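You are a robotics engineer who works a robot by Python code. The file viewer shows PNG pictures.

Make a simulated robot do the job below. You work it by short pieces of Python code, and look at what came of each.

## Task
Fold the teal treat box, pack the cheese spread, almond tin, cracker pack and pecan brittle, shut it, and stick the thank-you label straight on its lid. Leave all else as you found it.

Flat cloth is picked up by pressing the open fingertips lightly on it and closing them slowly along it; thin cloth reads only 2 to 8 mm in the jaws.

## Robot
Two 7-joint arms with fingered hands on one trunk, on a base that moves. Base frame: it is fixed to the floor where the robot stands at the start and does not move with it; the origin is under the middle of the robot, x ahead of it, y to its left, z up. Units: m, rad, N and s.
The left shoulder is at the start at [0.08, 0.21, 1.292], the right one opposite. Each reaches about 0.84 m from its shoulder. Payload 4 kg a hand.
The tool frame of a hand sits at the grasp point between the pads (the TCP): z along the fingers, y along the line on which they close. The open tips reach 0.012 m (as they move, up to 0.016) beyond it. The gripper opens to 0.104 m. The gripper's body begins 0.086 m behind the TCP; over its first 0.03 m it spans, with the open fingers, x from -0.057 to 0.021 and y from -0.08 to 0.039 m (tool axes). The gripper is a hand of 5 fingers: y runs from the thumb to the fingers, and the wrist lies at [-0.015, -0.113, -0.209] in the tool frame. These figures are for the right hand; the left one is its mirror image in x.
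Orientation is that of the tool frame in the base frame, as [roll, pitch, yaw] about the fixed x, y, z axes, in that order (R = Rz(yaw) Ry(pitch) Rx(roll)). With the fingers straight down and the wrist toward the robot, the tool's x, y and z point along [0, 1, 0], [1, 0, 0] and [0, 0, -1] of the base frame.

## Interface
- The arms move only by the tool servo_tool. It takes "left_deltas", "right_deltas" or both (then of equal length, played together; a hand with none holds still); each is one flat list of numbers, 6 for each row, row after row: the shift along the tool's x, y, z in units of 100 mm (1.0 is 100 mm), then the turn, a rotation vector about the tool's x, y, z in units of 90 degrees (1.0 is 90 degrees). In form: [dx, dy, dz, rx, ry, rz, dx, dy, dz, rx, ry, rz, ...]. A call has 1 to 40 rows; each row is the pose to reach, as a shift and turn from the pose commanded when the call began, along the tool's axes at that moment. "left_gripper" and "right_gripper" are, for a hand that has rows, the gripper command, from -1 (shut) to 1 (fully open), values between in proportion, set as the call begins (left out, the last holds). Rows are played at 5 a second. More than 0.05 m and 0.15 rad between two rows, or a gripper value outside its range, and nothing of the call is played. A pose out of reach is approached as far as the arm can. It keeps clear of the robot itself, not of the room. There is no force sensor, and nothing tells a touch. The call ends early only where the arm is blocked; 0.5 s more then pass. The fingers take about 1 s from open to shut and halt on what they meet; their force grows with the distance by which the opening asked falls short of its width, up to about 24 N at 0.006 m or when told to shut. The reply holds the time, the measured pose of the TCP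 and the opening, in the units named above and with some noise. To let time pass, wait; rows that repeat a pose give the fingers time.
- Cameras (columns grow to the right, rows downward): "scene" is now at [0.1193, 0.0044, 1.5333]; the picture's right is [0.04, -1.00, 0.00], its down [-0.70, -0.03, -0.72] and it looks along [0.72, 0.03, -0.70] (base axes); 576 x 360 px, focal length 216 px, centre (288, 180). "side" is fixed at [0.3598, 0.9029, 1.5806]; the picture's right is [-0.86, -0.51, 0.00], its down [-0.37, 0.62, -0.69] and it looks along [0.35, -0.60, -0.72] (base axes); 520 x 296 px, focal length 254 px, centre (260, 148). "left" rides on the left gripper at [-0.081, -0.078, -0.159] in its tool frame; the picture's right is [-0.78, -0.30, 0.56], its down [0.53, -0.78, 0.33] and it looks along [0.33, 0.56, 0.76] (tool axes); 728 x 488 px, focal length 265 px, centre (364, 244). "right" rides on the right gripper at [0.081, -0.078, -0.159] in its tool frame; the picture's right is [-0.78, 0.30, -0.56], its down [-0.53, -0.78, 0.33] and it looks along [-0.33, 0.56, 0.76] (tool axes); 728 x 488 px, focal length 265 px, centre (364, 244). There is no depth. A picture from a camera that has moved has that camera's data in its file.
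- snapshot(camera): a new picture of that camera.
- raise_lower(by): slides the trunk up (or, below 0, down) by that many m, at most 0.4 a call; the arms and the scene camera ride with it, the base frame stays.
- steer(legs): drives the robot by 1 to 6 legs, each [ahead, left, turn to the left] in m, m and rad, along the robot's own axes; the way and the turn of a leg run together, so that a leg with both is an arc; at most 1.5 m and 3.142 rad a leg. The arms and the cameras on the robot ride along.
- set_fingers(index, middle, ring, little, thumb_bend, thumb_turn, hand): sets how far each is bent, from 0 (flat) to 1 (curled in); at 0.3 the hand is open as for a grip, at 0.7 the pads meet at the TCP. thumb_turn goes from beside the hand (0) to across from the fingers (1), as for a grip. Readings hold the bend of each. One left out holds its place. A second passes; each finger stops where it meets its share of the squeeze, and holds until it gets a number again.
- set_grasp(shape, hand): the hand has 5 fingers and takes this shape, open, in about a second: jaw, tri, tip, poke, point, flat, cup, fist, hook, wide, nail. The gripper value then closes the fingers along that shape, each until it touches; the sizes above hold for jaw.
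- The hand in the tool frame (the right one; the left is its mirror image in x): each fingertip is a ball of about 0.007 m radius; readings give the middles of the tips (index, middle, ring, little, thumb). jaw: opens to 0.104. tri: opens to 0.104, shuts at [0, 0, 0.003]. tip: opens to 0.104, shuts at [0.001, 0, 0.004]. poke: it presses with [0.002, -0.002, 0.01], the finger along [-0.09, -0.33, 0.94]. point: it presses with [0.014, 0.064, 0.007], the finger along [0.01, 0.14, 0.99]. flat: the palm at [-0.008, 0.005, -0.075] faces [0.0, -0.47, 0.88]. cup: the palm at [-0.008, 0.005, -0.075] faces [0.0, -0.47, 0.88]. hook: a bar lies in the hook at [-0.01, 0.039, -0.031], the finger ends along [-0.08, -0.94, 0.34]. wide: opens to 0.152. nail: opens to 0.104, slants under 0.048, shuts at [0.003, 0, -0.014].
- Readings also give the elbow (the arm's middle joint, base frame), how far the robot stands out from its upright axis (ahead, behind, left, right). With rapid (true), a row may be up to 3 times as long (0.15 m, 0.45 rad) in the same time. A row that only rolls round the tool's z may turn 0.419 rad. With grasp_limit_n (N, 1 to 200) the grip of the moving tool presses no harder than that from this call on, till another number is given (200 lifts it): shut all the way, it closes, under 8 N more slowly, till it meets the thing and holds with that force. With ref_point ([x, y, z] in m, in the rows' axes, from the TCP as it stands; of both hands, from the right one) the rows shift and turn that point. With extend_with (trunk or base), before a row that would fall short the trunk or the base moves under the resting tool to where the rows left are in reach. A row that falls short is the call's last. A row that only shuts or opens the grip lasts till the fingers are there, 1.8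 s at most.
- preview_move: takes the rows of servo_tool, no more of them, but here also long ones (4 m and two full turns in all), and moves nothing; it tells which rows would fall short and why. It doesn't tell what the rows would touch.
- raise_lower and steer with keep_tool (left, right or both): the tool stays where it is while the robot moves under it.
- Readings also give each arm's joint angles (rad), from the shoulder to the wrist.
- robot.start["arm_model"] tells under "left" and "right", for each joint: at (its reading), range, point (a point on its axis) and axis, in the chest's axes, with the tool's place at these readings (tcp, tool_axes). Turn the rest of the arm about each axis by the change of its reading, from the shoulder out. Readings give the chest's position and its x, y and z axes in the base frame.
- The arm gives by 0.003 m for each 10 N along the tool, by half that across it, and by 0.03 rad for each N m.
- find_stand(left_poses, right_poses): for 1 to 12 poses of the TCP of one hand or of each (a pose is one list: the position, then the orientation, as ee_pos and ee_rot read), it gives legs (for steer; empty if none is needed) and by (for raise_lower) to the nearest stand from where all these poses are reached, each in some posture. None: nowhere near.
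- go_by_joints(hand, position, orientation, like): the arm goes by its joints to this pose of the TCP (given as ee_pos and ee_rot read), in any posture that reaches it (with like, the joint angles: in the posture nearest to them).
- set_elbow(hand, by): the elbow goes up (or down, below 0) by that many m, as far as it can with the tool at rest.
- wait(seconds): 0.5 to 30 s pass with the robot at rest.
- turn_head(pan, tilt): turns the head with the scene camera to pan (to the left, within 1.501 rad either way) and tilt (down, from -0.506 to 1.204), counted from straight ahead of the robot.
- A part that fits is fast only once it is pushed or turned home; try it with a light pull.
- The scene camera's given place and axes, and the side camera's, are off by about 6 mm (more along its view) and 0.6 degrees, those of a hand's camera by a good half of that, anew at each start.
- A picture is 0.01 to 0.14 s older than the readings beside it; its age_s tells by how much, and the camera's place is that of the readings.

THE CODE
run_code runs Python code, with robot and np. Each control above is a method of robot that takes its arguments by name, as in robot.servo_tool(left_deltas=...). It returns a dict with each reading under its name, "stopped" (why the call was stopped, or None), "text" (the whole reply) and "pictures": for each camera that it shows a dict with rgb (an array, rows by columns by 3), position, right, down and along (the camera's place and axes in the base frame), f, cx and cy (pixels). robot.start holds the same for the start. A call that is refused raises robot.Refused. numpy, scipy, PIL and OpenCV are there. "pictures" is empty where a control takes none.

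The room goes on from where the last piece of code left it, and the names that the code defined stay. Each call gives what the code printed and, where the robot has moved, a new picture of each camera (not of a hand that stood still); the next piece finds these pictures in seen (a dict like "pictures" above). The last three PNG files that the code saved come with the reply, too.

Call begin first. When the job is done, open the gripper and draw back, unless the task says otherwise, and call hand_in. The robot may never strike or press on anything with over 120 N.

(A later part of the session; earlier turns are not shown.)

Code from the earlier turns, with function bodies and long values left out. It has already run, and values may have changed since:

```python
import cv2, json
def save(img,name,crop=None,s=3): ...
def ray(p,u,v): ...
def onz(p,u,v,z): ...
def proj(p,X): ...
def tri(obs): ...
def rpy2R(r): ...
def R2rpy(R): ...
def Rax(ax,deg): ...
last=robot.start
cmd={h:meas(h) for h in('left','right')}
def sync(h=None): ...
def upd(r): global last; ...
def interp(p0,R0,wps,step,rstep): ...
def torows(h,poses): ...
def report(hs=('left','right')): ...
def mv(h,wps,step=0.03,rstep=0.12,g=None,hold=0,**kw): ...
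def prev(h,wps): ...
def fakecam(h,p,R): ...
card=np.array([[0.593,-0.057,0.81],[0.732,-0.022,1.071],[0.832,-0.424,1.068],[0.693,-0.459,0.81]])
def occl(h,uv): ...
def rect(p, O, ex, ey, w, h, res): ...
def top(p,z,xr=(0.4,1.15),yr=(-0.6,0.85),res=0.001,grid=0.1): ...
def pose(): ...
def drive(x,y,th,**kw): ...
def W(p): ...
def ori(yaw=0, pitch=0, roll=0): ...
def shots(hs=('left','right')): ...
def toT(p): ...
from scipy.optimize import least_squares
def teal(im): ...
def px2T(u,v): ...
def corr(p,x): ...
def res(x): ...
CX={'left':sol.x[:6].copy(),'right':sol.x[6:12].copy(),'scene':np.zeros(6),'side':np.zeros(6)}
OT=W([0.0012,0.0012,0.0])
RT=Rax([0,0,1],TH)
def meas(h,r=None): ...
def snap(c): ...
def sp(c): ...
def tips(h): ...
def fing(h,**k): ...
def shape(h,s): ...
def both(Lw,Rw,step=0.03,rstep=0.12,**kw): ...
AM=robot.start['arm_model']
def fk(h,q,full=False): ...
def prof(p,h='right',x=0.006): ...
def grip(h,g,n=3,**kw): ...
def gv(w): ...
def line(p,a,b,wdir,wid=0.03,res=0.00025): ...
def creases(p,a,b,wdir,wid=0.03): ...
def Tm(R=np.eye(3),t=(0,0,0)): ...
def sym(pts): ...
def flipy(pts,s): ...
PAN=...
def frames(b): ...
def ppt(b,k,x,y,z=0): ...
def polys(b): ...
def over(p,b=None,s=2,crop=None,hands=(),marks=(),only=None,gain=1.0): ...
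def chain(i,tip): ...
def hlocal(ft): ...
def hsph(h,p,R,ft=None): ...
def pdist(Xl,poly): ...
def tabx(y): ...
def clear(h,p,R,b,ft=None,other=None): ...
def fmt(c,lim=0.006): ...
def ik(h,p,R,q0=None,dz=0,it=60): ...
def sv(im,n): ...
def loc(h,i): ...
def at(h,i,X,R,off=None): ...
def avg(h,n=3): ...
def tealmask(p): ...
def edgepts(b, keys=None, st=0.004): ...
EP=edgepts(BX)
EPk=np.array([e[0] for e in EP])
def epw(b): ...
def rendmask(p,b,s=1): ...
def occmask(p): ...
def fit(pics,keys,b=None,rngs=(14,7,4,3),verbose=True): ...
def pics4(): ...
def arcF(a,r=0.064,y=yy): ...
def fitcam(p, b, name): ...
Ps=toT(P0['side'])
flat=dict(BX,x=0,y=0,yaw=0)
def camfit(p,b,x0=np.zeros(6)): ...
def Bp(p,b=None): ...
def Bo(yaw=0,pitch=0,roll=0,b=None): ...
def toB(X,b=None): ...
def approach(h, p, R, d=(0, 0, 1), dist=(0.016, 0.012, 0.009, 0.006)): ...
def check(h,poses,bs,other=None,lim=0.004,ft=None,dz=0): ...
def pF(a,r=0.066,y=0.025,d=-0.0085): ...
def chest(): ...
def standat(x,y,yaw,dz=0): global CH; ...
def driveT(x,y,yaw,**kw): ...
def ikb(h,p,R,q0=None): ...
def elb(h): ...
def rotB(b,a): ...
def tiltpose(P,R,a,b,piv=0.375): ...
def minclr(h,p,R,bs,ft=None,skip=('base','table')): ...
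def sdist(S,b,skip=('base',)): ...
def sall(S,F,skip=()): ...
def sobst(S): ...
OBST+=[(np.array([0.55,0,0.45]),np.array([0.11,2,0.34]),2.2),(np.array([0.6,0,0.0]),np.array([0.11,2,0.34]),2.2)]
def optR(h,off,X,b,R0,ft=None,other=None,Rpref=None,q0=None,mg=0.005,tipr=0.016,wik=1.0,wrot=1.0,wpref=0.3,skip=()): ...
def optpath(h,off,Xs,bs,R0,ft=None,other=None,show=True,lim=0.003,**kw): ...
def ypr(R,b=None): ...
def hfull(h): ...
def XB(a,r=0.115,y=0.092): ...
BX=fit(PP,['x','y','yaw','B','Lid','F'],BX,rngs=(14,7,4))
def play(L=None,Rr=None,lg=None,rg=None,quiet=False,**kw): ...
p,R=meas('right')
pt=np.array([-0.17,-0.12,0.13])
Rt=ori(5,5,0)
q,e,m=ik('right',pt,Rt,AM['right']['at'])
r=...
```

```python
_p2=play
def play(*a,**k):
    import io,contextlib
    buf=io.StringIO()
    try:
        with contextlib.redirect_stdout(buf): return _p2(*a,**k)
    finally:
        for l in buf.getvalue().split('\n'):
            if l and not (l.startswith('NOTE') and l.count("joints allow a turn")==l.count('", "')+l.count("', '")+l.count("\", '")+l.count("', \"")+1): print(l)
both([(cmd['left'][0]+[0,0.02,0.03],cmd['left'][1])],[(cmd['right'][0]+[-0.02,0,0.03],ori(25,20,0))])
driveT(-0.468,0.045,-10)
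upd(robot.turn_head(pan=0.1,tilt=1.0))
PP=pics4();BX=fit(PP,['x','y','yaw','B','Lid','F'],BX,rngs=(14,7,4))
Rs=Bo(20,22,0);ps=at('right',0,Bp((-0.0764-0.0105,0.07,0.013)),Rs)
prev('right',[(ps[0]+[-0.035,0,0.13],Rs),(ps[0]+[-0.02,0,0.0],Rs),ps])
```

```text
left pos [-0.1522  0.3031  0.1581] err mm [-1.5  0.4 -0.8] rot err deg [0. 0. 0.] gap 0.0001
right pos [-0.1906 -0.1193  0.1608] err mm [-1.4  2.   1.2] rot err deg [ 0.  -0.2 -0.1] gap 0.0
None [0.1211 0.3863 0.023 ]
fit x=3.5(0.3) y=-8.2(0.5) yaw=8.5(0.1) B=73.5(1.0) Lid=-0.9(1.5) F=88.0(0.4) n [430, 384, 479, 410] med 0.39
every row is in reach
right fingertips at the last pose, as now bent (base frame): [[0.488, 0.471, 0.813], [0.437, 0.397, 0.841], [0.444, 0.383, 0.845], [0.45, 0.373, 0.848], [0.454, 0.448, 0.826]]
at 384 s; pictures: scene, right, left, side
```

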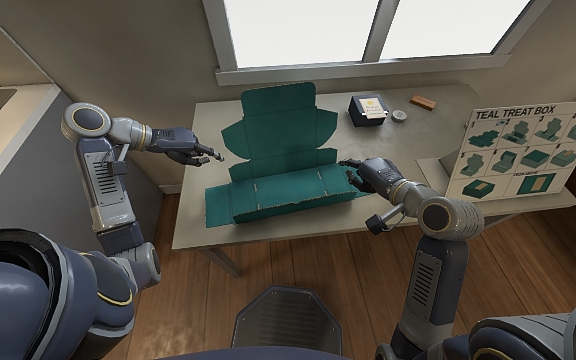

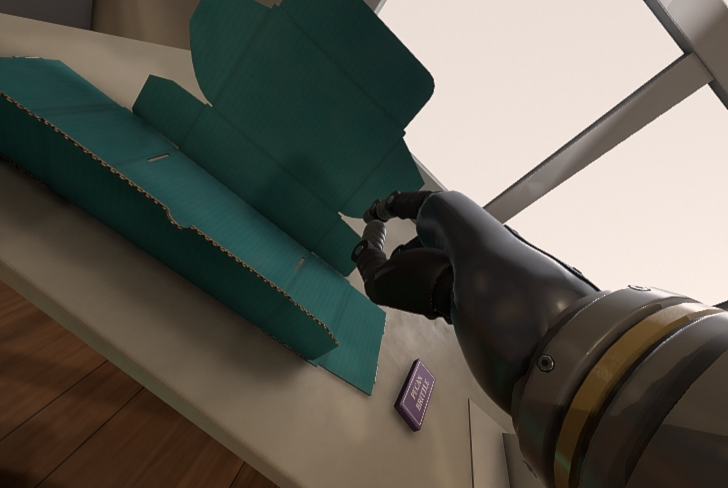

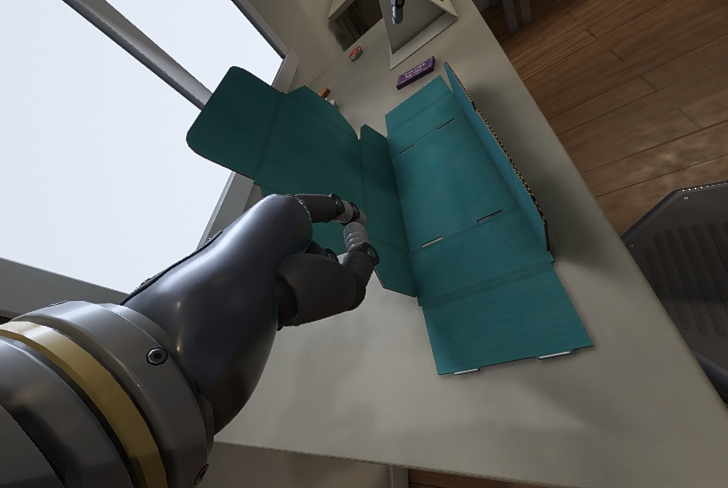

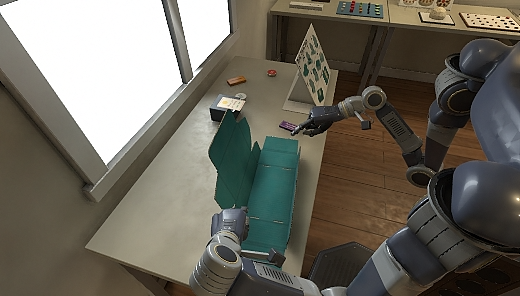

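```python
def pathclr(h,wps,b=None,start=None,skip=()):
    b=b or BX;F=frames(b);ps=interp(*(start or cmd[h]),wps,0.008,0.06);m=1;w=None
    o=hfull('left' if h=='right' else 'right')[0][::2];mo=1
    for i,(p,R) in enumerate(ps):
        S,N=hsph(h,p,R);d1=sall(S,F,skip);d2=sobst(S);d=np.minimum(d1,d2)
        if d.min()<m: m=d.min();w=(i,len(ps),str(N[d.argmin()]),'box' if d1.min()<d2.min() else 'obst')
        S=S[::2];mo=min(mo,(np.linalg.norm(S[:,None,:3]-o[None,:,:3],axis=2)-S[:,None,3]-o[None,:,3]).min())
    return m,w,mo
def smv(h,wps,mn=0.002,b=None,skip=(),**kw):
    m,w,mo=pathclr(h,wps,b,skip=skip)
    if m<mn or mo<0.005: raise RuntimeError('clearance %.1f mm %s other %.0f'%(m*1000,w,mo*1000))
    return mv(h,wps,**kw)
smv('right',[(ps[0]+[-0.045,-0.1,0.14],Rs),(ps[0]+[-0.035,0,0.11],Rs),(ps[0]+[-0.02,0,0.0],Rs)],step=0.02)
mv('right',[ps],step=0.005);print(toB(tips('right')[0]),elb('right'))
RLp=Bo(-112,25,8)
def XB(a,r=0.068,y=0.075): return ppt(dict(BX,B=a),'B',r,y,-0.0085)
smv('left',[at('left',0,Bp((0.10,0.24,0.10)),Bo(-90,20,0)),at('left',0,Bp((0.135,0.21,0.06)),RLp),at('left',0,Bp((0.125,0.075,0.058)),RLp)],step=0.02)
print(last['left_joint angles'])
```

```text
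right pos [-0.1555  0.0081 -0.0109] err mm [ 2.  -0.3 -0.7] rot err deg [ 0.1 -0.1  0. ] gap 0.0
right pos [-0.1387  0.0095 -0.0093] err mm [-1.2  1.1  0.9] rot err deg [ 0.  -0.1 -0. ] gap 0.0
[-0.0879  0.0713  0.014 ] [-0.5769 -0.185   0.1626]
NOTE ['left hand out of reach, approached as far as the arm can: row 11 (row 11: joint 4 at its end (1 is at the shoulder); short by 0.012 m and 0.052 rad)', "left joints allow a turn about the tool's z of: [0.0, -4.538]"]
left pos [0.1273 0.2761 0.0417] err mm [-16.2 139.2   8.5] rot err deg [0.8 0.8 3. ] gap 0.0001
Traceback (most recent call last):
  File "code62", line 13, in smv
    return mv(h,wps,**kw)
  File "code3", line 61, in mv
    return play(L=ps,lg=g,**kw) if h=='left' else play(Rr=ps,rg=g,**kw)
           ~~~~^^^^^^^^^^^^^^^^
  File "code61", line 7, in play
    with contextlib.redirect_stdout(buf): return _p2(*a,**k)
                                                 ~~~^^^^^^^^
  File "code57", line 18, in play
    raise RuntimeError('fell short')
RuntimeError: fell short
at 392 s; pictures: scene, right, left, side
```

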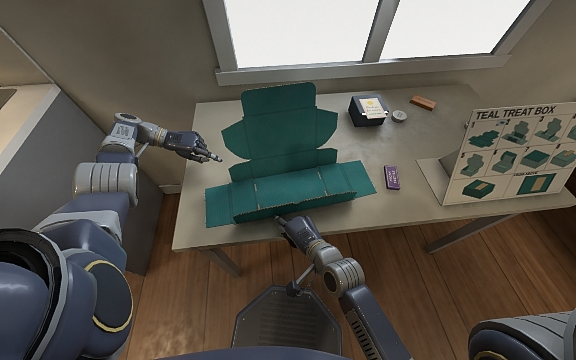

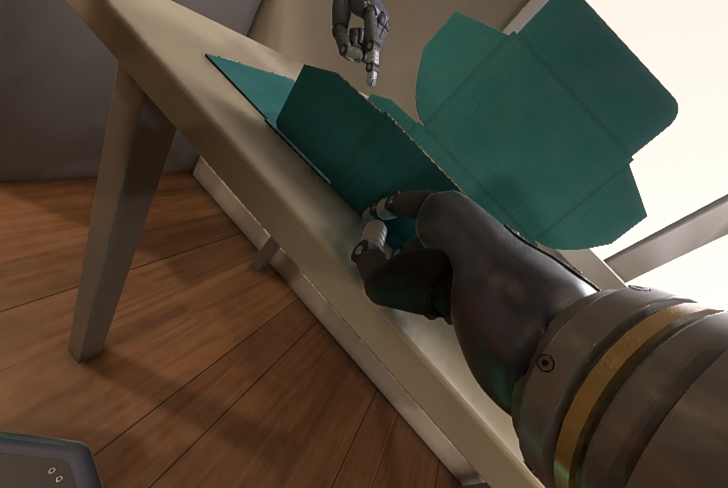

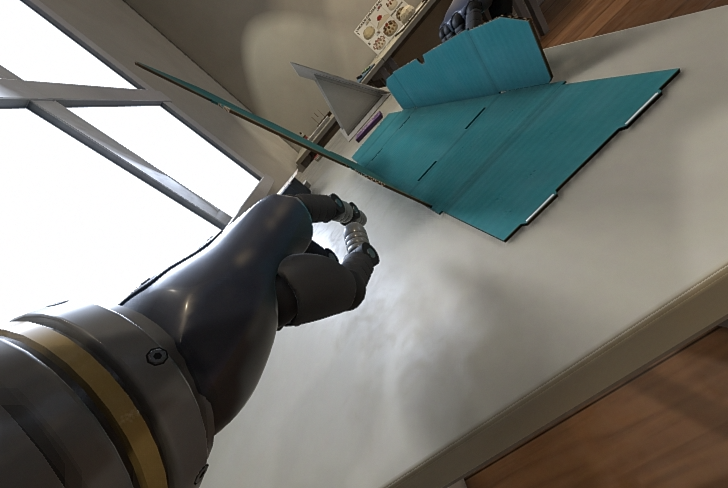

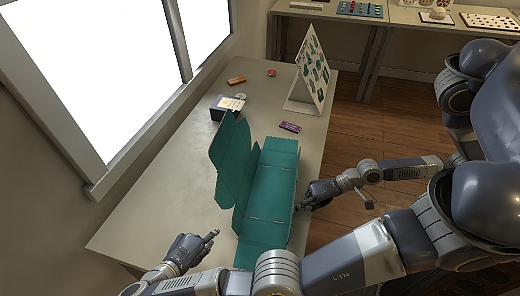

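```python
print(last['left_joint angles'],ypr(meas('left')[1]),toB(tips('left')[0]))
As=[68,80,95,110,125,138]
Xs=[Bp((0.128,0.20,0.062)),Bp((0.125,0.14,0.06))]+[XB(a) for a in As]
path=optpath('left',loc('left',0),Xs,[BX,BX]+[dict(BX,B=max(a,72)) for a in As],Bo(-100,25,5),mg=0.004,wrot=2)
prev('left',path)
```

```text
[0.627, 1.133, -0.469, 0.073, 1.381, -1.778, -2.262] [-109, 24, 7] [0.1323 0.2129 0.0661]
[0.128 0.2   0.062] ypr [-100, 25, 5] lim 0.30 c0.0 
[0.125 0.14  0.06 ] ypr [-100, 25, 5] lim 0.39 c0.0 
[0.11  0.075 0.061] ypr [-102, 28, -1] lim 0.41 c0.1 
[0.097 0.075 0.066] ypr [-102, 28, -1] lim 0.39 c0.0 B/index3:0 Lid/index3:1 Lid/index2:1 B/index2:2
[0.079 0.075 0.069] ypr [-102, 28, -1] lim 0.38 c0.0 B/index3:0
[0.061 0.075 0.068] ypr [-102, 28, -1] lim 0.40 c0.0 B/index3:0
[0.044 0.075 0.062] ypr [-103, 27, -1] lim 0.40 c0.0 B/index3:0
[0.032 0.075 0.053] ypr [-104, 26, -1] lim 0.40 c0.0 B/index3:0
every row is in reach
left fingertips at the last pose, as now bent (base frame): [[0.595, 0.514, 0.854], [0.61, 0.605, 0.875], [0.625, 0.61, 0.878], [0.637, 0.614, 0.881], [0.587, 0.555, 0.864]]
at 392 s; pictures: scene, side
```

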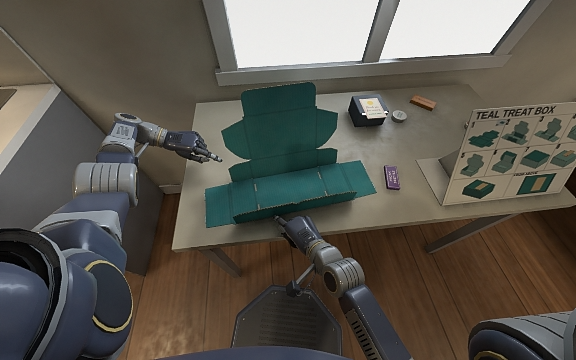

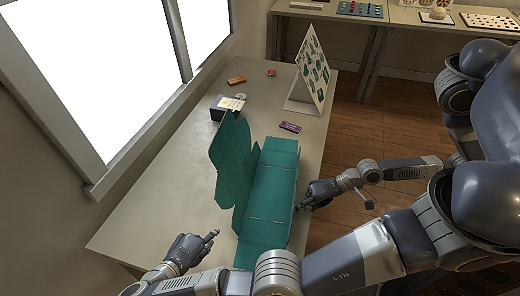

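```python
smv('left',path[:2],step=0.015)
RLp=path[3][1]
mv('left',[at('left',0,XB(a,r),RLp) for a,r in((68,0.074),(80,0.072),(90,0.069),(100,0.066),(110,0.064))],step=0.006)
report(['right'])
PP=pics4()
b=fit(PP,['x','y','yaw','B','Lid','F','z','tilt'],dict(BX,B=106,z=0,tilt=0),rngs=(25,14,7,4))
sv(np.vstack([over(PP[0],b,1),over(PP[1],b,1)]),'b.png')
```

```text
left pos [0.1194 0.205  0.0357] err mm [-3.2 -0.4  1.3] rot err deg [-0.1  0.2 -0.2] gap 0.0001
left pos [0.0695 0.1295 0.036 ] err mm [-2.8  0.1  1.2] rot err deg [-0.3  0.4 -0.2] gap 0.0001
right pos [-0.1389  0.0086 -0.0106] err mm [-1.3  0.3 -0.4] rot err deg [ 0.  -0.1  0. ] gap 0.096
fit x=3.7(0.4) y=-10.0(0.4) yaw=9.1(0.1) B=109.7(0.8) Lid=-0.6(1.6) F=86.9(0.8) z=1.4(0.4) tilt=-1.0(0.3) n [320, 144, 258, 349] med 0.42
at 399 s; pictures: scene, right, left, side, b.png
```

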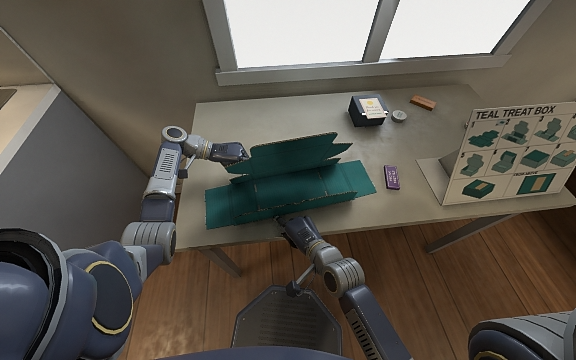

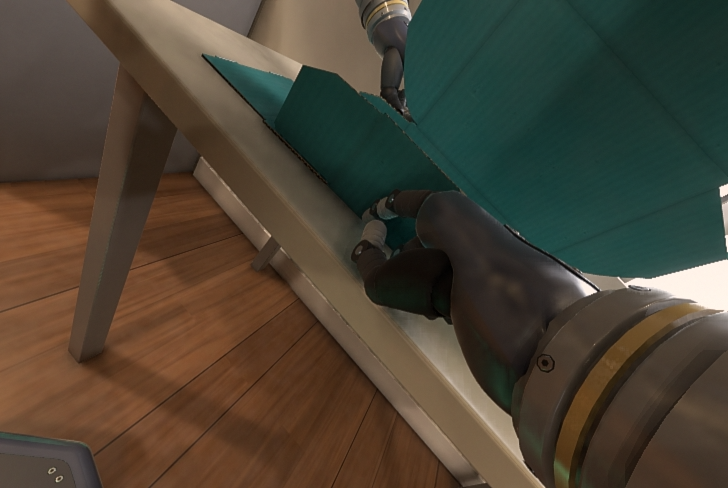

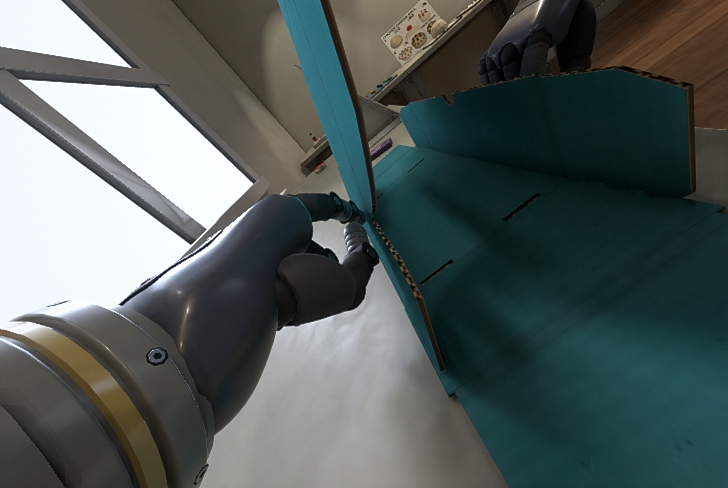

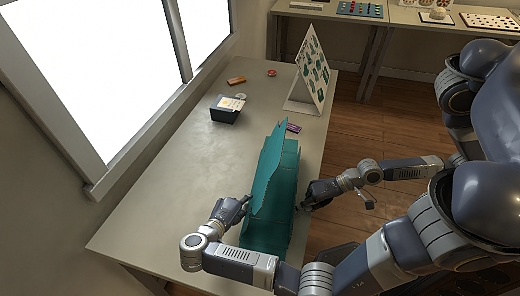

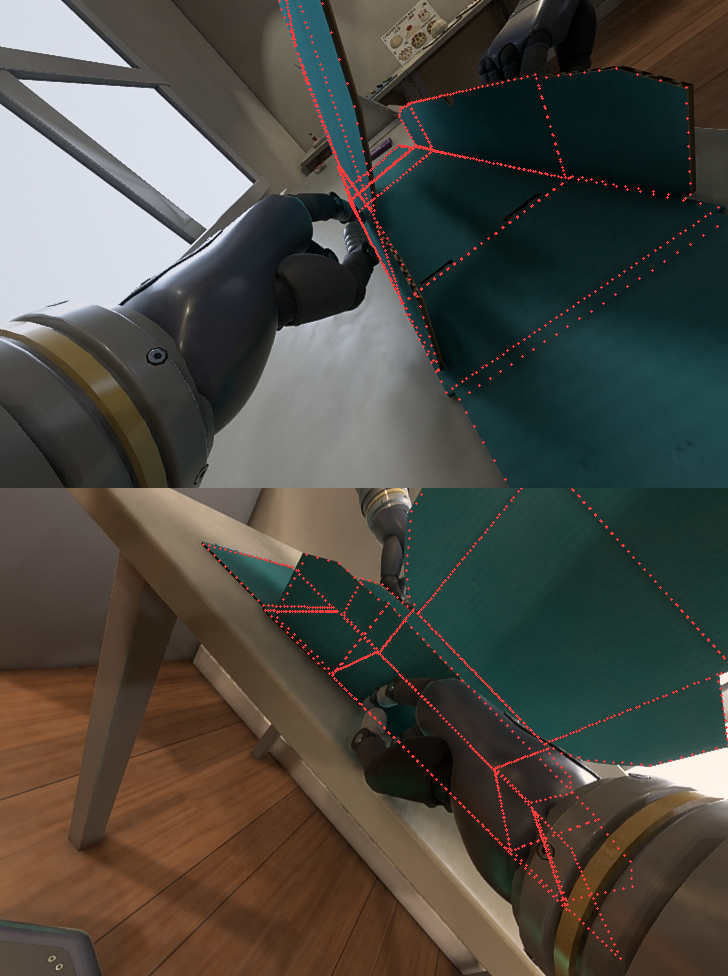

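```python
def bendB(amax):
    global PP
    mv('left',[at('left',0,XB(a,0.064),RLp) for a in (112,120,(120+amax)/2,amax)],step=0.004,quiet=True,hold=2)
    PP=pics4();b=fit(PP,['x','y','yaw','B','Lid'],dict(BX,B=amax),rngs=(14,7,4))
    mv('left',[at('left',0,XB(a,r),RLp) for a,r in((120,0.064),(110,0.064),(100,0.066),(90,0.068),(80,0.07),(70,0.07))],step=0.004,quiet=True)
    PP=pics4();b=fit(PP,['x','y','yaw','B','Lid','F'],dict(b,B=85),rngs=(25,14,7,4))
    return b
b=bendB(133)
sv(np.vstack([over(PP[0],b,1),over(PP[1],b,1)]),'b.png')
```

```text
fit x=1.4(0.7) y=-6.8(0.9) yaw=8.6(0.2) B=128.2(1.2) Lid=4.5(1.7) n [145, 112, 406, 288] med 0.4
fit x=7.8(0.3) y=-9.0(0.9) yaw=8.6(0.1) B=94.2(0.6) Lid=0.4(1.0) F=85.5(0.9) n [459, 160, 327, 313] med 0.47
at 406 s; pictures: scene, left, side, b.png
```

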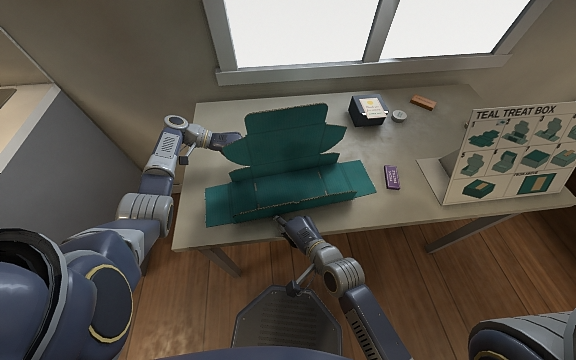

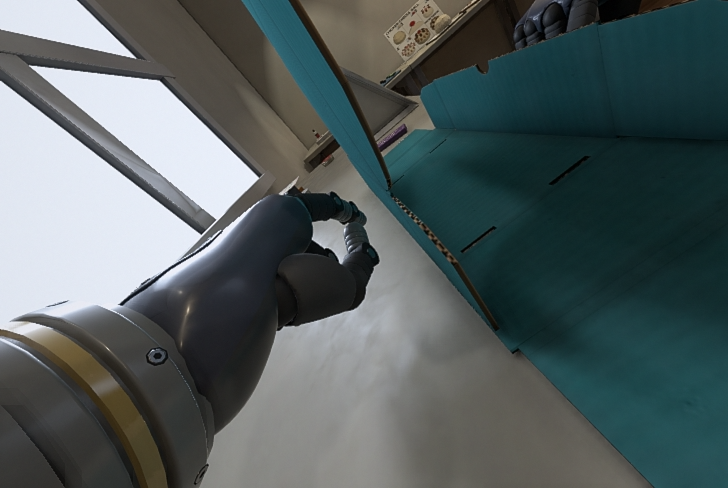

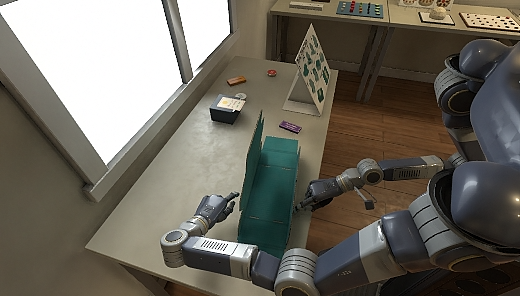

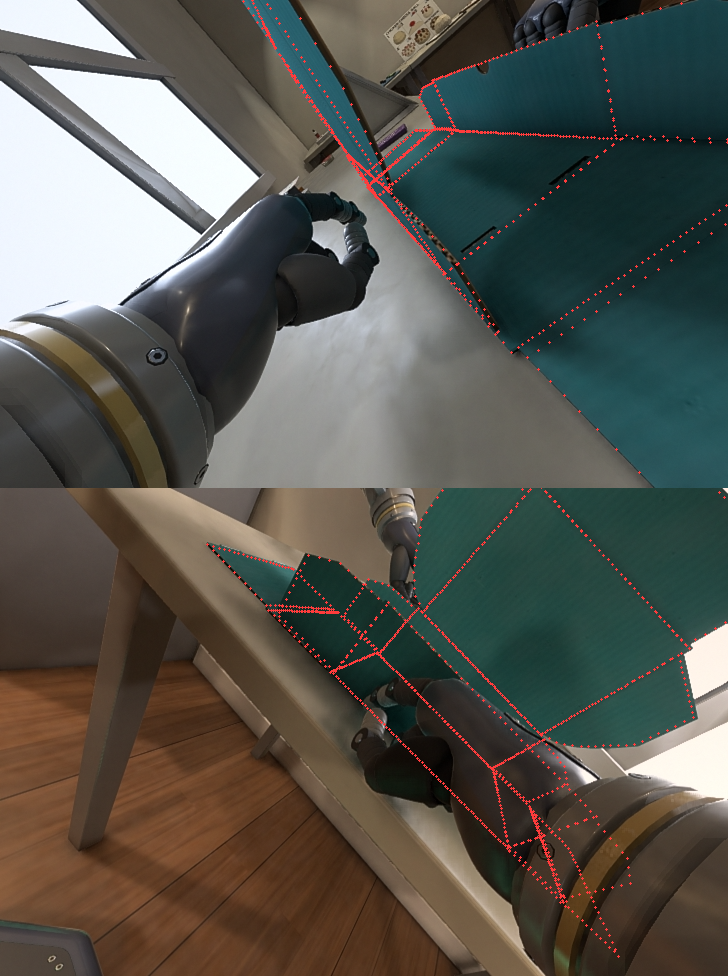

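```python
BX=b
p,R=cmd['left']
smv('left',[(p+[0.0,0.13,0.01],Bo(-95,25,0)),(Bp((0.04,0.27,0.11)),Bo(-70,5,0))],step=0.02)
p,R=cmd['right']
smv('right',[(p+[-0.02,0,0.0],R),(p+[-0.035,-0.02,0.12],R),(Bp((-0.09,-0.2,0.14)),Bo(35,10,0)),(Bp((0.02,-0.26,0.12)),Bo(50,0,0))],mn=-0.003,step=0.02)
upd(robot.wait(seconds=20))
PP=pics4();BX=fit(PP,['x','y','yaw','B','Lid','F','BL','BR','FL','FR','DL','DR','T'],BX,rngs=(14,7,4))
sv(np.vstack([over(PP[0],BX,1),over(PP[1],BX,1)]),'b.png')
```

```text
left pos [0.0046 0.2635 0.1113] err mm [-2.6 -0.5  1.3] rot err deg [-0.1  0.1 -0.2] gap 0.096
right pos [ 0.0642 -0.2648  0.1209] err mm [-2.1 -1.7  0.9] rot err deg [-0.1  0.  -0.4] gap 0.096
fit x=6.9(0.4) y=-8.4(0.4) yaw=8.2(0.1) B=94.2(0.9) Lid=0.0(1.3) F=86.5(0.4) BL=2.2(1.8) BR=1.8(1.2) FL=0.2(0.6) FR=-1.7(2.1) DL=4.0(1.0) DR=2.0(1.3) T=2.7(1.8) n [323, 274, 397, 289] med 0.36
at 436 s; pictures: scene, right, left, side, b.png
```

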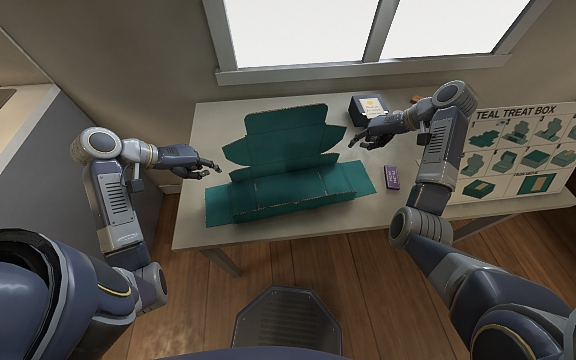

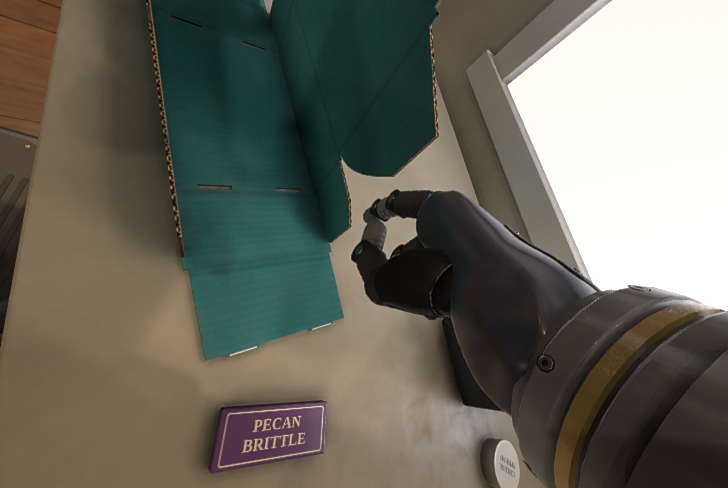

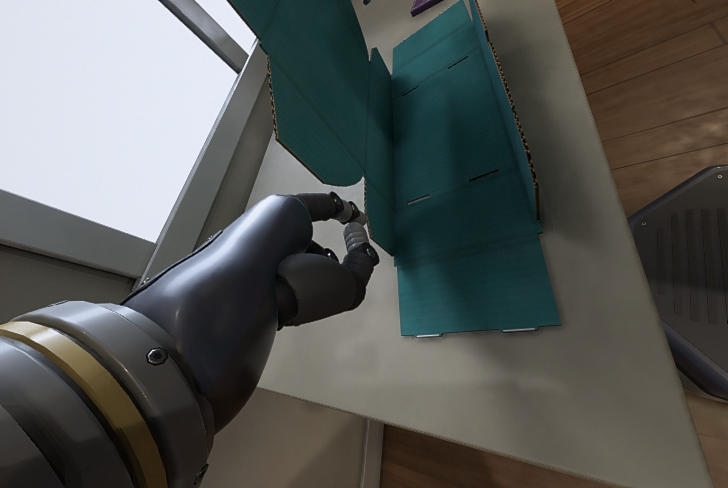

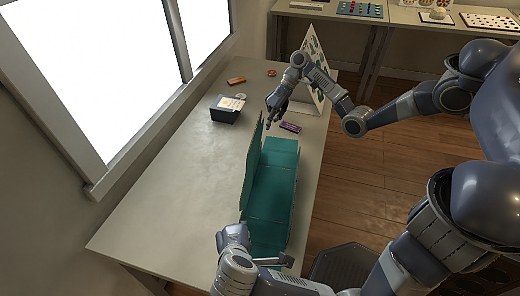

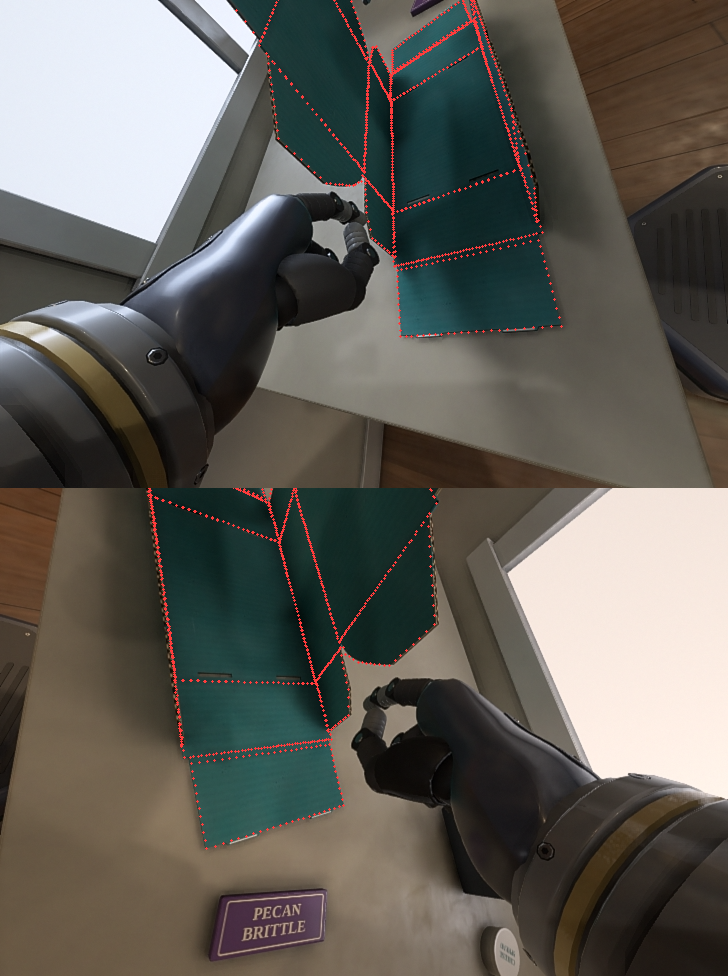

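```python
sv(np.hstack([over(PP[0],BX,5,(430,60,580,260),only=['F','FL','base'],gain=1.3),over(PP[1],BX,5,(110,80,260,280),only=['F','FR','base'],gain=1.8)]),'a.png')
cT=(card-OT)@RT;print(cT)
sv(top(corr(Ps,CX['side']),0.0,(-0.2,0.6),(-1.0,-0.2),0.001,0.1),'b.png')
print(onz(PP[1],268,437,0.016))
```

```text
[[-0.0943 -0.4894  0.01  ]
 [ 0.0489 -0.4825  0.271 ]
 [ 0.0677 -0.8963  0.268 ]
 [-0.0755 -0.9032  0.01  ]]
[ 0.0207 -0.3643  0.016 ]
at 436 s; pictures: a.png, b.png
```

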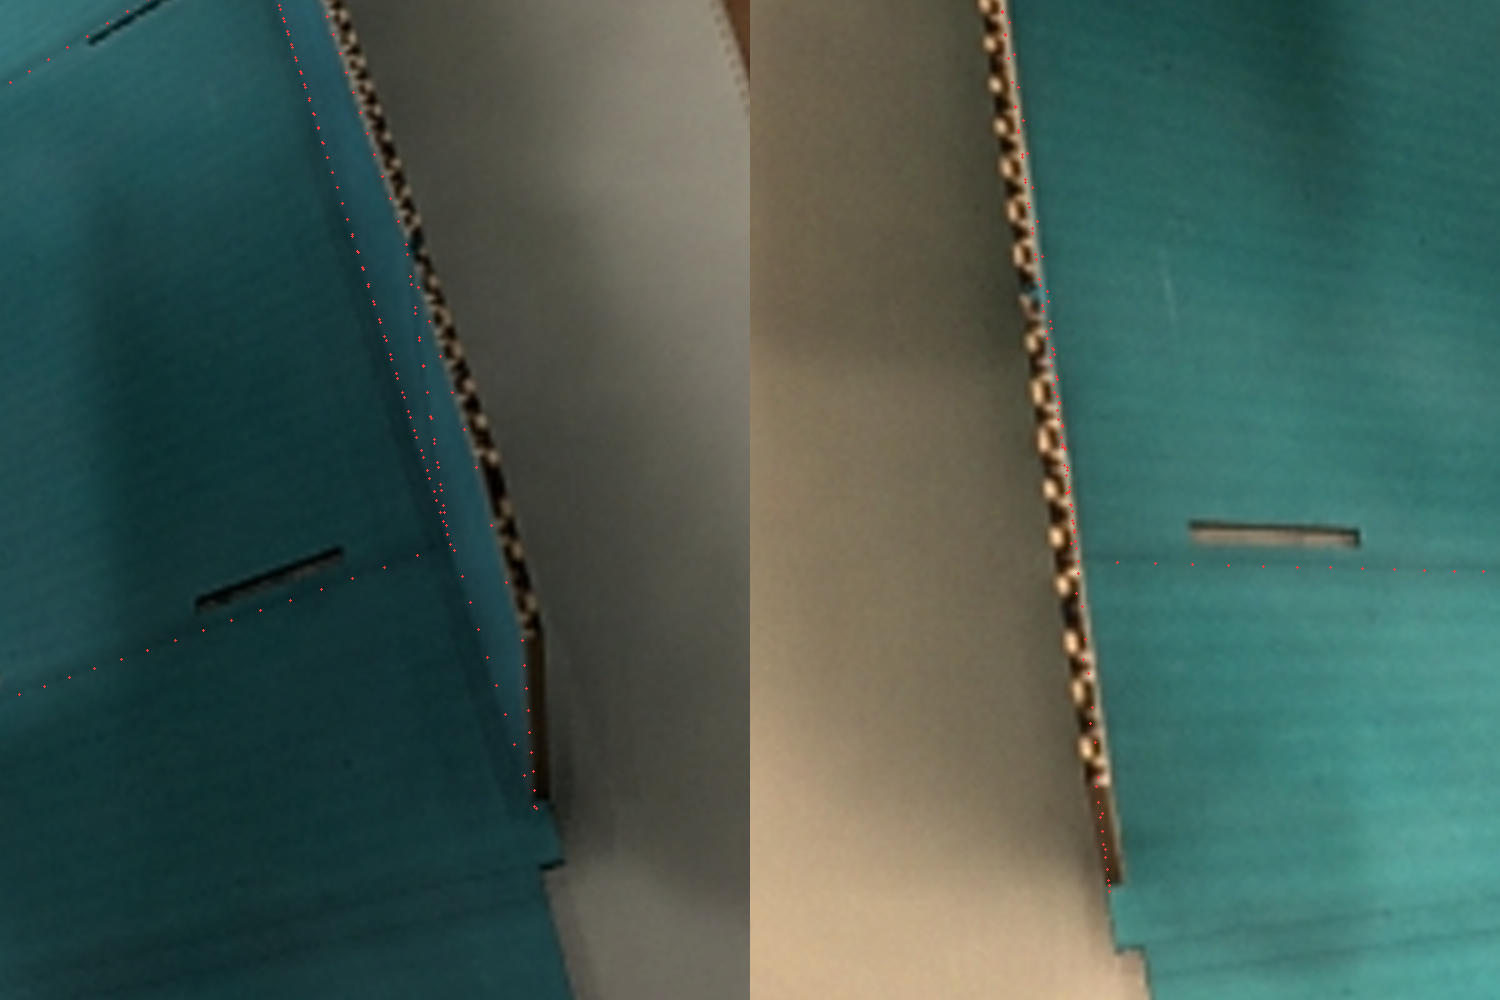

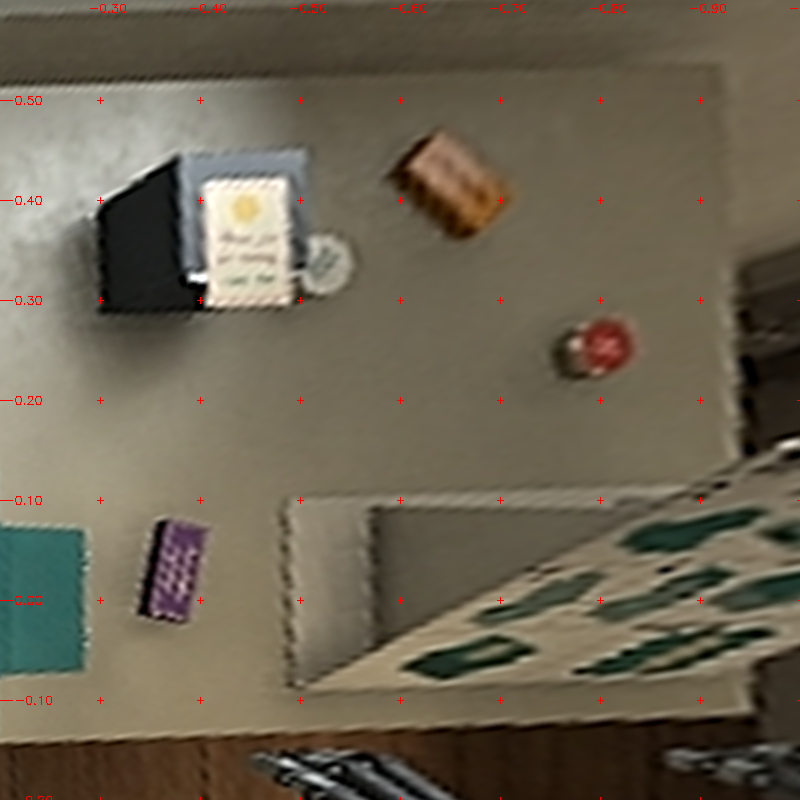

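```python
OBST=OBST[:2]+[(np.array([0.005,-0.695,0.135]),np.array([0.11,0.215,0.14]),2.2),(np.array([0.335,-0.355,0.04]),np.array([0.065,0.065,0.05]),2.2),(np.array([0.027,-0.366,0.008]),np.array([0.05,0.028,0.012]),-8)]
BX.update(F=86,BL=1,BR=0,FL=0,FR=0,DL=2,DR=0,T=0)
smv('left',[(np.array([-0.05,0.36,0.17]),ori(-50,5,0))],step=0.025)
Rg=Bo(0,0,0);Pg=Bp((-0.080,-0.02,0.056))
smv('right',[(Bp((-0.06,-0.2,0.15)),Bo(20,0,0))],step=0.025)
shape('right','jaw');upd(robot.wait(seconds=2));grip('right',gv(0.05),4)
smv('right',[(Pg+[0,0,0.08],Rg),(Pg,Rg)],step=0.015)
grip('right',-1,5,grasp_limit_n=15)
PP=pics4();b=fit(PP,['x','y','yaw','F'],BX,rngs=(25,14,7,4))
def carry(h,b0,x,y,yaw,lift=0.004,step=0.008):
    p,R=cmd[h];M=Rax([0,0,1],yaw-b0['yaw']);c0=np.array([b0['x'],b0['y'],0]);p2=np.array([x,y,0])+M@(p-c0)
    mv(h,[(p+[0,0,lift],R),(p2+[0,0,lift],M@R),(p2,M@R)],step=step,rstep=0.03)
    return dict(b0,x=x,y=y,yaw=yaw)
b=carry('right',b,0.0,0.06,0.0)
grip('right',gv(0.05),4)
p,R=cmd['right'];mv('right',[(p+[0,0,0.08],R)],step=0.015)
PP=pics4();BX=fit(PP,['x','y','yaw','F','B'],b,rngs=(30,25,14,7,4))
sv(np.vstack([over(PP[0],BX,1),over(PP[1],BX,1)]),'b.png')
```

```text
left pos [-0.0538  0.3601  0.1709] err mm [-3.8  0.1  0.9] rot err deg [ 0.  -0.1 -0.4] gap 0.096
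right pos [-0.0237 -0.2152  0.1507] err mm [ 0.2 -0.3  0.7] rot err deg [-0.1 -0.1 -0.2] gap 0.096
right pos [-0.071  -0.0386  0.056 ] err mm [-1.6  1.1 -0. ] rot err deg [-0.   0.1  0.1] gap 0.0498
fit x=7.3(0.4) y=-10.9(0.6) yaw=5.1(0.1) F=84.6(1.7) n [336, 192, 402, 348] med 0.49
right pos [-0.0792  0.0389  0.0571] err mm [-0.2  0.6  1.1] rot err deg [-0.2 -0.1 -0.1] gap 0.0001
right pos [-0.0777  0.0382  0.1353] err mm [ 1.3 -0.1 -0.7] rot err deg [-0.2 -0.  -0.1] gap 0.0486
fit x=2.4(0.3) y=50.9(0.5) yaw=-6.3(0.1) F=90.1(8.7) B=92.7(0.2) n [329, 342, 375, 414] med 0.37
at 457 s; pictures: scene, right, left, side, b.png
```

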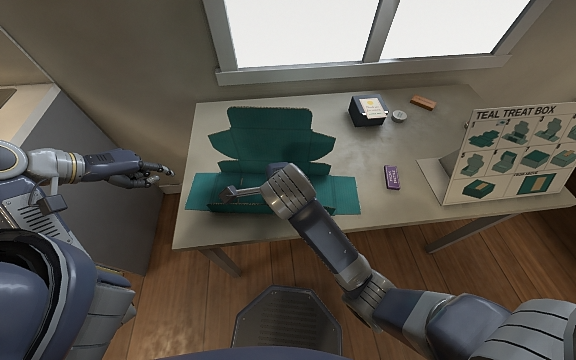

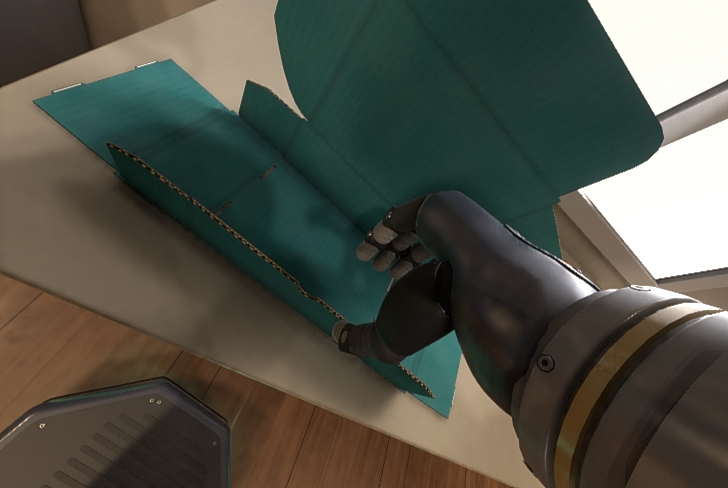

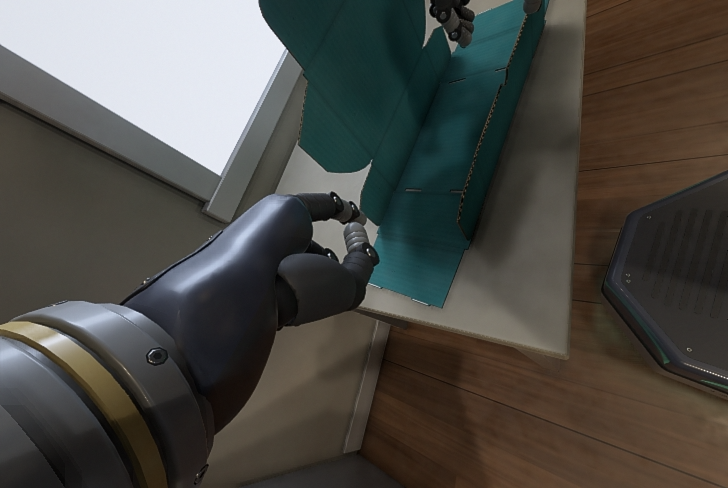

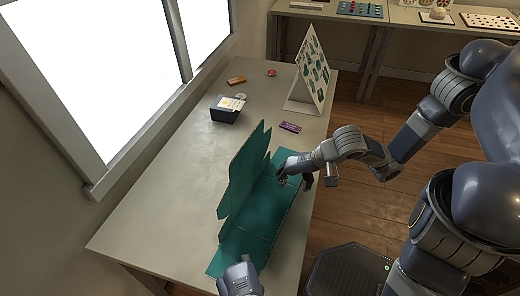

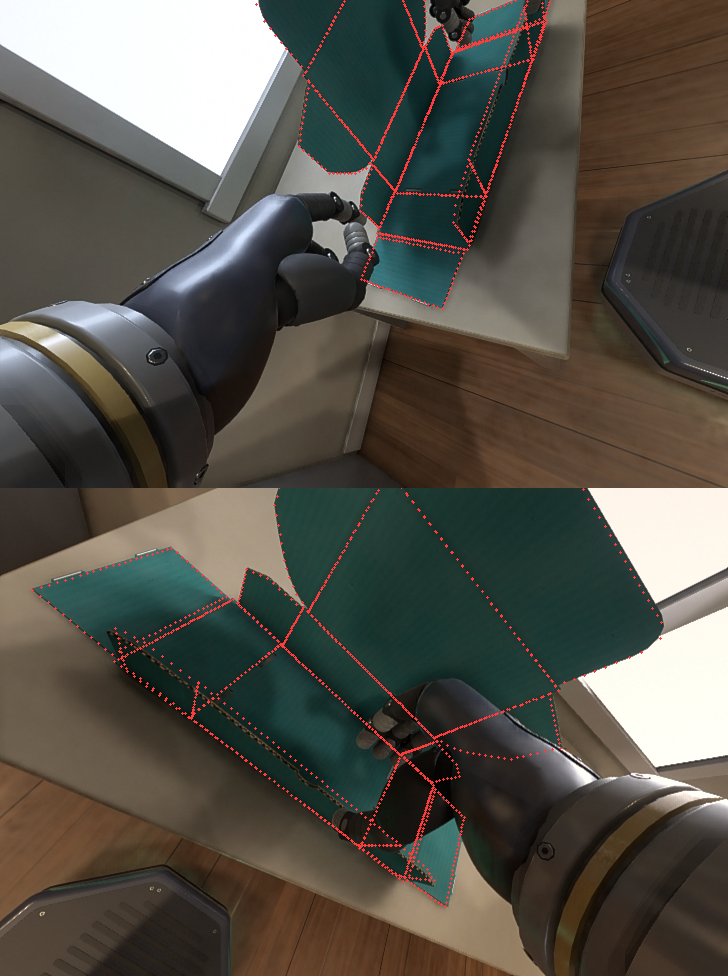

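```python
X_,N_=epw(flat);m_=rendmask
Fl=frames(flat);free=np.ones(len(EP),bool)
for k in PAN:
    Xl=((X_+N_*0.0012)-Fl[k][:3,3])@Fl[k][:3,:3];free&=~((pdist(Xl,PAN[k][3])<1e-6)&(EPk!=k))
print(free.sum(),len(free))
def visible(p,b,X,own):
    F=frames(b);vis=np.ones(len(X),bool);o=p['position']
    for k in PAN:
        Rk,t=F[k][:3,:3],F[k][:3,3];a=(o-t)@Rk;c=(X-t)@Rk
        s=a[2]/(a[2]-c[:,2]+1e-12);hit=a+(c-a)*s[:,None]
        m=(s>0)&(s<1)&(own!=k)&(np.linalg.norm(hit-c,axis=1)>0.004)
        if m.any():
            h=hit[m].copy();h[:,2]=0;vis[np.where(m)[0][pdist(h,PAN[k][3])<0.001]]=False
    return vis
def fit(pics,keys,b=None,rngs=(14,7,4,3),verbose=True):
    b=dict(b or BX);occ=[occmask(p) for p in pics];tm=[cv2.GaussianBlur(tealmask(p),(0,0),0.7) for p in pics]
    for rg in rngs:
        X,Nn=epw(b);obs=[];F=frames(b);Z=np.array([F[k][:3,2] for k in EPk])
        for p,o,t in zip(pics,occ,tm):
            H,Wd=t.shape;m=rendmask(p,b);V=p['position']-X
            ok=(-V@p['along']>0.03)&visible(p,b,X,EPk)
            uv=proj(p,X);tg=proj(p,X+np.cross(Nn,Z)*0.001)-uv
            n2=np.stack([tg[:,1],-tg[:,0]],1);n2/=np.linalg.norm(n2,axis=1)[:,None]+1e-9
            n2*=np.sign(((proj(p,X+Nn*0.001)-uv)*n2).sum(1))[:,None]
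            face=((V*Nn).sum(1)>0)&free
            dn=((proj(p,X+Z*0.001)-uv)*n2).sum(1);sh=np.where(face,-abs(dn),abs(dn))
            r_=rg if Wd>700 else max(2,rg*0.5)
            ok&=(uv[:,0]>r_+3)&(uv[:,0]<Wd-r_-3)&(uv[:,1]>r_+3)&(uv[:,1]<H-r_-3)
            idx=np.where(ok)[0];ss=np.arange(-r_-2,r_+2.01,0.5)
            if not len(idx): obs.append((idx,0,0));continue
            G=(uv[idx,None]+ss[None,:,None]*n2[idx,None]-0.5).astype(np.float32)
            smp=lambda im:cv2.remap(im,G[...,0],G[...,1],cv2.INTER_LINEAR)
            M=smp(m.astype(np.float32));T0=smp(t);T=np.clip(T0,-0.05,0.25);O=smp(o.astype(np.float32))
            sil=(M[:,ss>1.6].max(1)<0.3);ar=np.arange(len(idx))
            g=T[:,:-4]-T[:,4:];j=g.argmax(1);good=sil&(g.max(1)>0.07)&(j>0)&(j<g.shape[1]-1)
            jj=np.clip(j,1,g.shape[1]-2);a,c,d=g[ar,jj-1],g[ar,jj],g[ar,jj+1]
            off=ss[jj+2]+0.5*np.clip((a-d)/(2*(a-2*c+d)-1e-9),-1,1)-sh[idx]
            ref=np.minimum(np.median(T0[:,:3],1),np.median(T0[:,-3:],1));w=np.clip(ref[:,None]*0.75-T0,0,1)
            rid=face[idx]&(M.min(1)>0.5)&(ref>0.15)&(w.max(1)>0.06)
            cen=(w*ss).sum(1)/(w.sum(1)+1e-9);spr=np.sqrt((w*(ss-cen[:,None])**2).sum(1)/(w.sum(1)+1e-9));rid&=spr<abs(dn[idx])+1.2
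            off=np.where(rid,cen,off);good=(good|rid)&(O.max(1)<0.1)
            obs.append((idx[good],(uv[idx]+off[:,None]*n2[idx])[good],n2[idx][good]))
        sc=np.array([0.001 if k in('x','y','z') else 1.0 for k in keys]);x0=np.array([b.get(k,0) for k in keys],float)
        def f(x):
            X,_=epw(dict(b,**dict(zip(keys,x0+x*sc))))
            return np.concatenate([((proj(p,X[i])-u)*n).sum(1)*(1 if p['rgb'].shape[1]>700 else 0.6) for p,(i,u,n) in zip(pics,obs) if len(i)]+[x*0.1])
        s=least_squares(f,np.zeros(len(keys)),loss='cauchy',f_scale=max(1,rg/4),max_nfev=15)
        b.update(dict(zip(keys,[float(v) for v in x0+s.x*sc])))
    if verbose:
        sd=np.sqrt(np.diag(np.linalg.inv(s.jac.T@s.jac+1e-6*np.eye(len(keys)))))*3
        print('fit',' '.join('%s=%.1f(%.1f)'%(k,b[k]/c,e) for k,c,e in zip(keys,sc,sd)),'n',[len(o[0]) for o in obs],'med',round(np.median(abs(s.fun)),2))
    return b
def look(keys,b0=None,rngs=(25,14,7,4),show=True,g=1.3):
    global PP
    PP=pics4();b=fit(PP,keys,dict(BX,**(b0 or {})),rngs)
    if show: sv(np.vstack([over(PP[0],b,1,gain=g),over(PP[1],b,1,gain=g*1.2)]),'b.png')
    return b
smv('right',[(Bp((-0.06,-0.17,0.15)),Bo(35,0,0))],step=0.025)
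smv('left',[(Bp((-0.05,0.25,0.17)),Bo(-40,0,0))],step=0.025)
driveT(-0.455,0.075,-3)
upd(robot.turn_head(pan=0.0,tilt=1.0))
BX=look(['x','y','yaw','F','B','Lid'],dict(F=86))
```

```text
694 1852
right pos [-0.0759 -0.1125  0.1499] err mm [-0.  -1.  -0.1] rot err deg [ 0.1 -0.3 -0.2] gap 0.0486
left pos [-0.0221  0.3069  0.1713] err mm [-2.2  2.   1.3] rot err deg [-0.1  0.1 -0.5] gap 0.096
None [0.1311 0.4322 0.138 ]
fit x=2.1(0.9) y=51.1(0.5) yaw=-6.1(0.2) F=70.0(0.6) B=91.6(0.8) Lid=1.6(1.1) n [232, 253, 351, 232] med 0.31
at 463 s; pictures: scene, right, left, side, b.png
```

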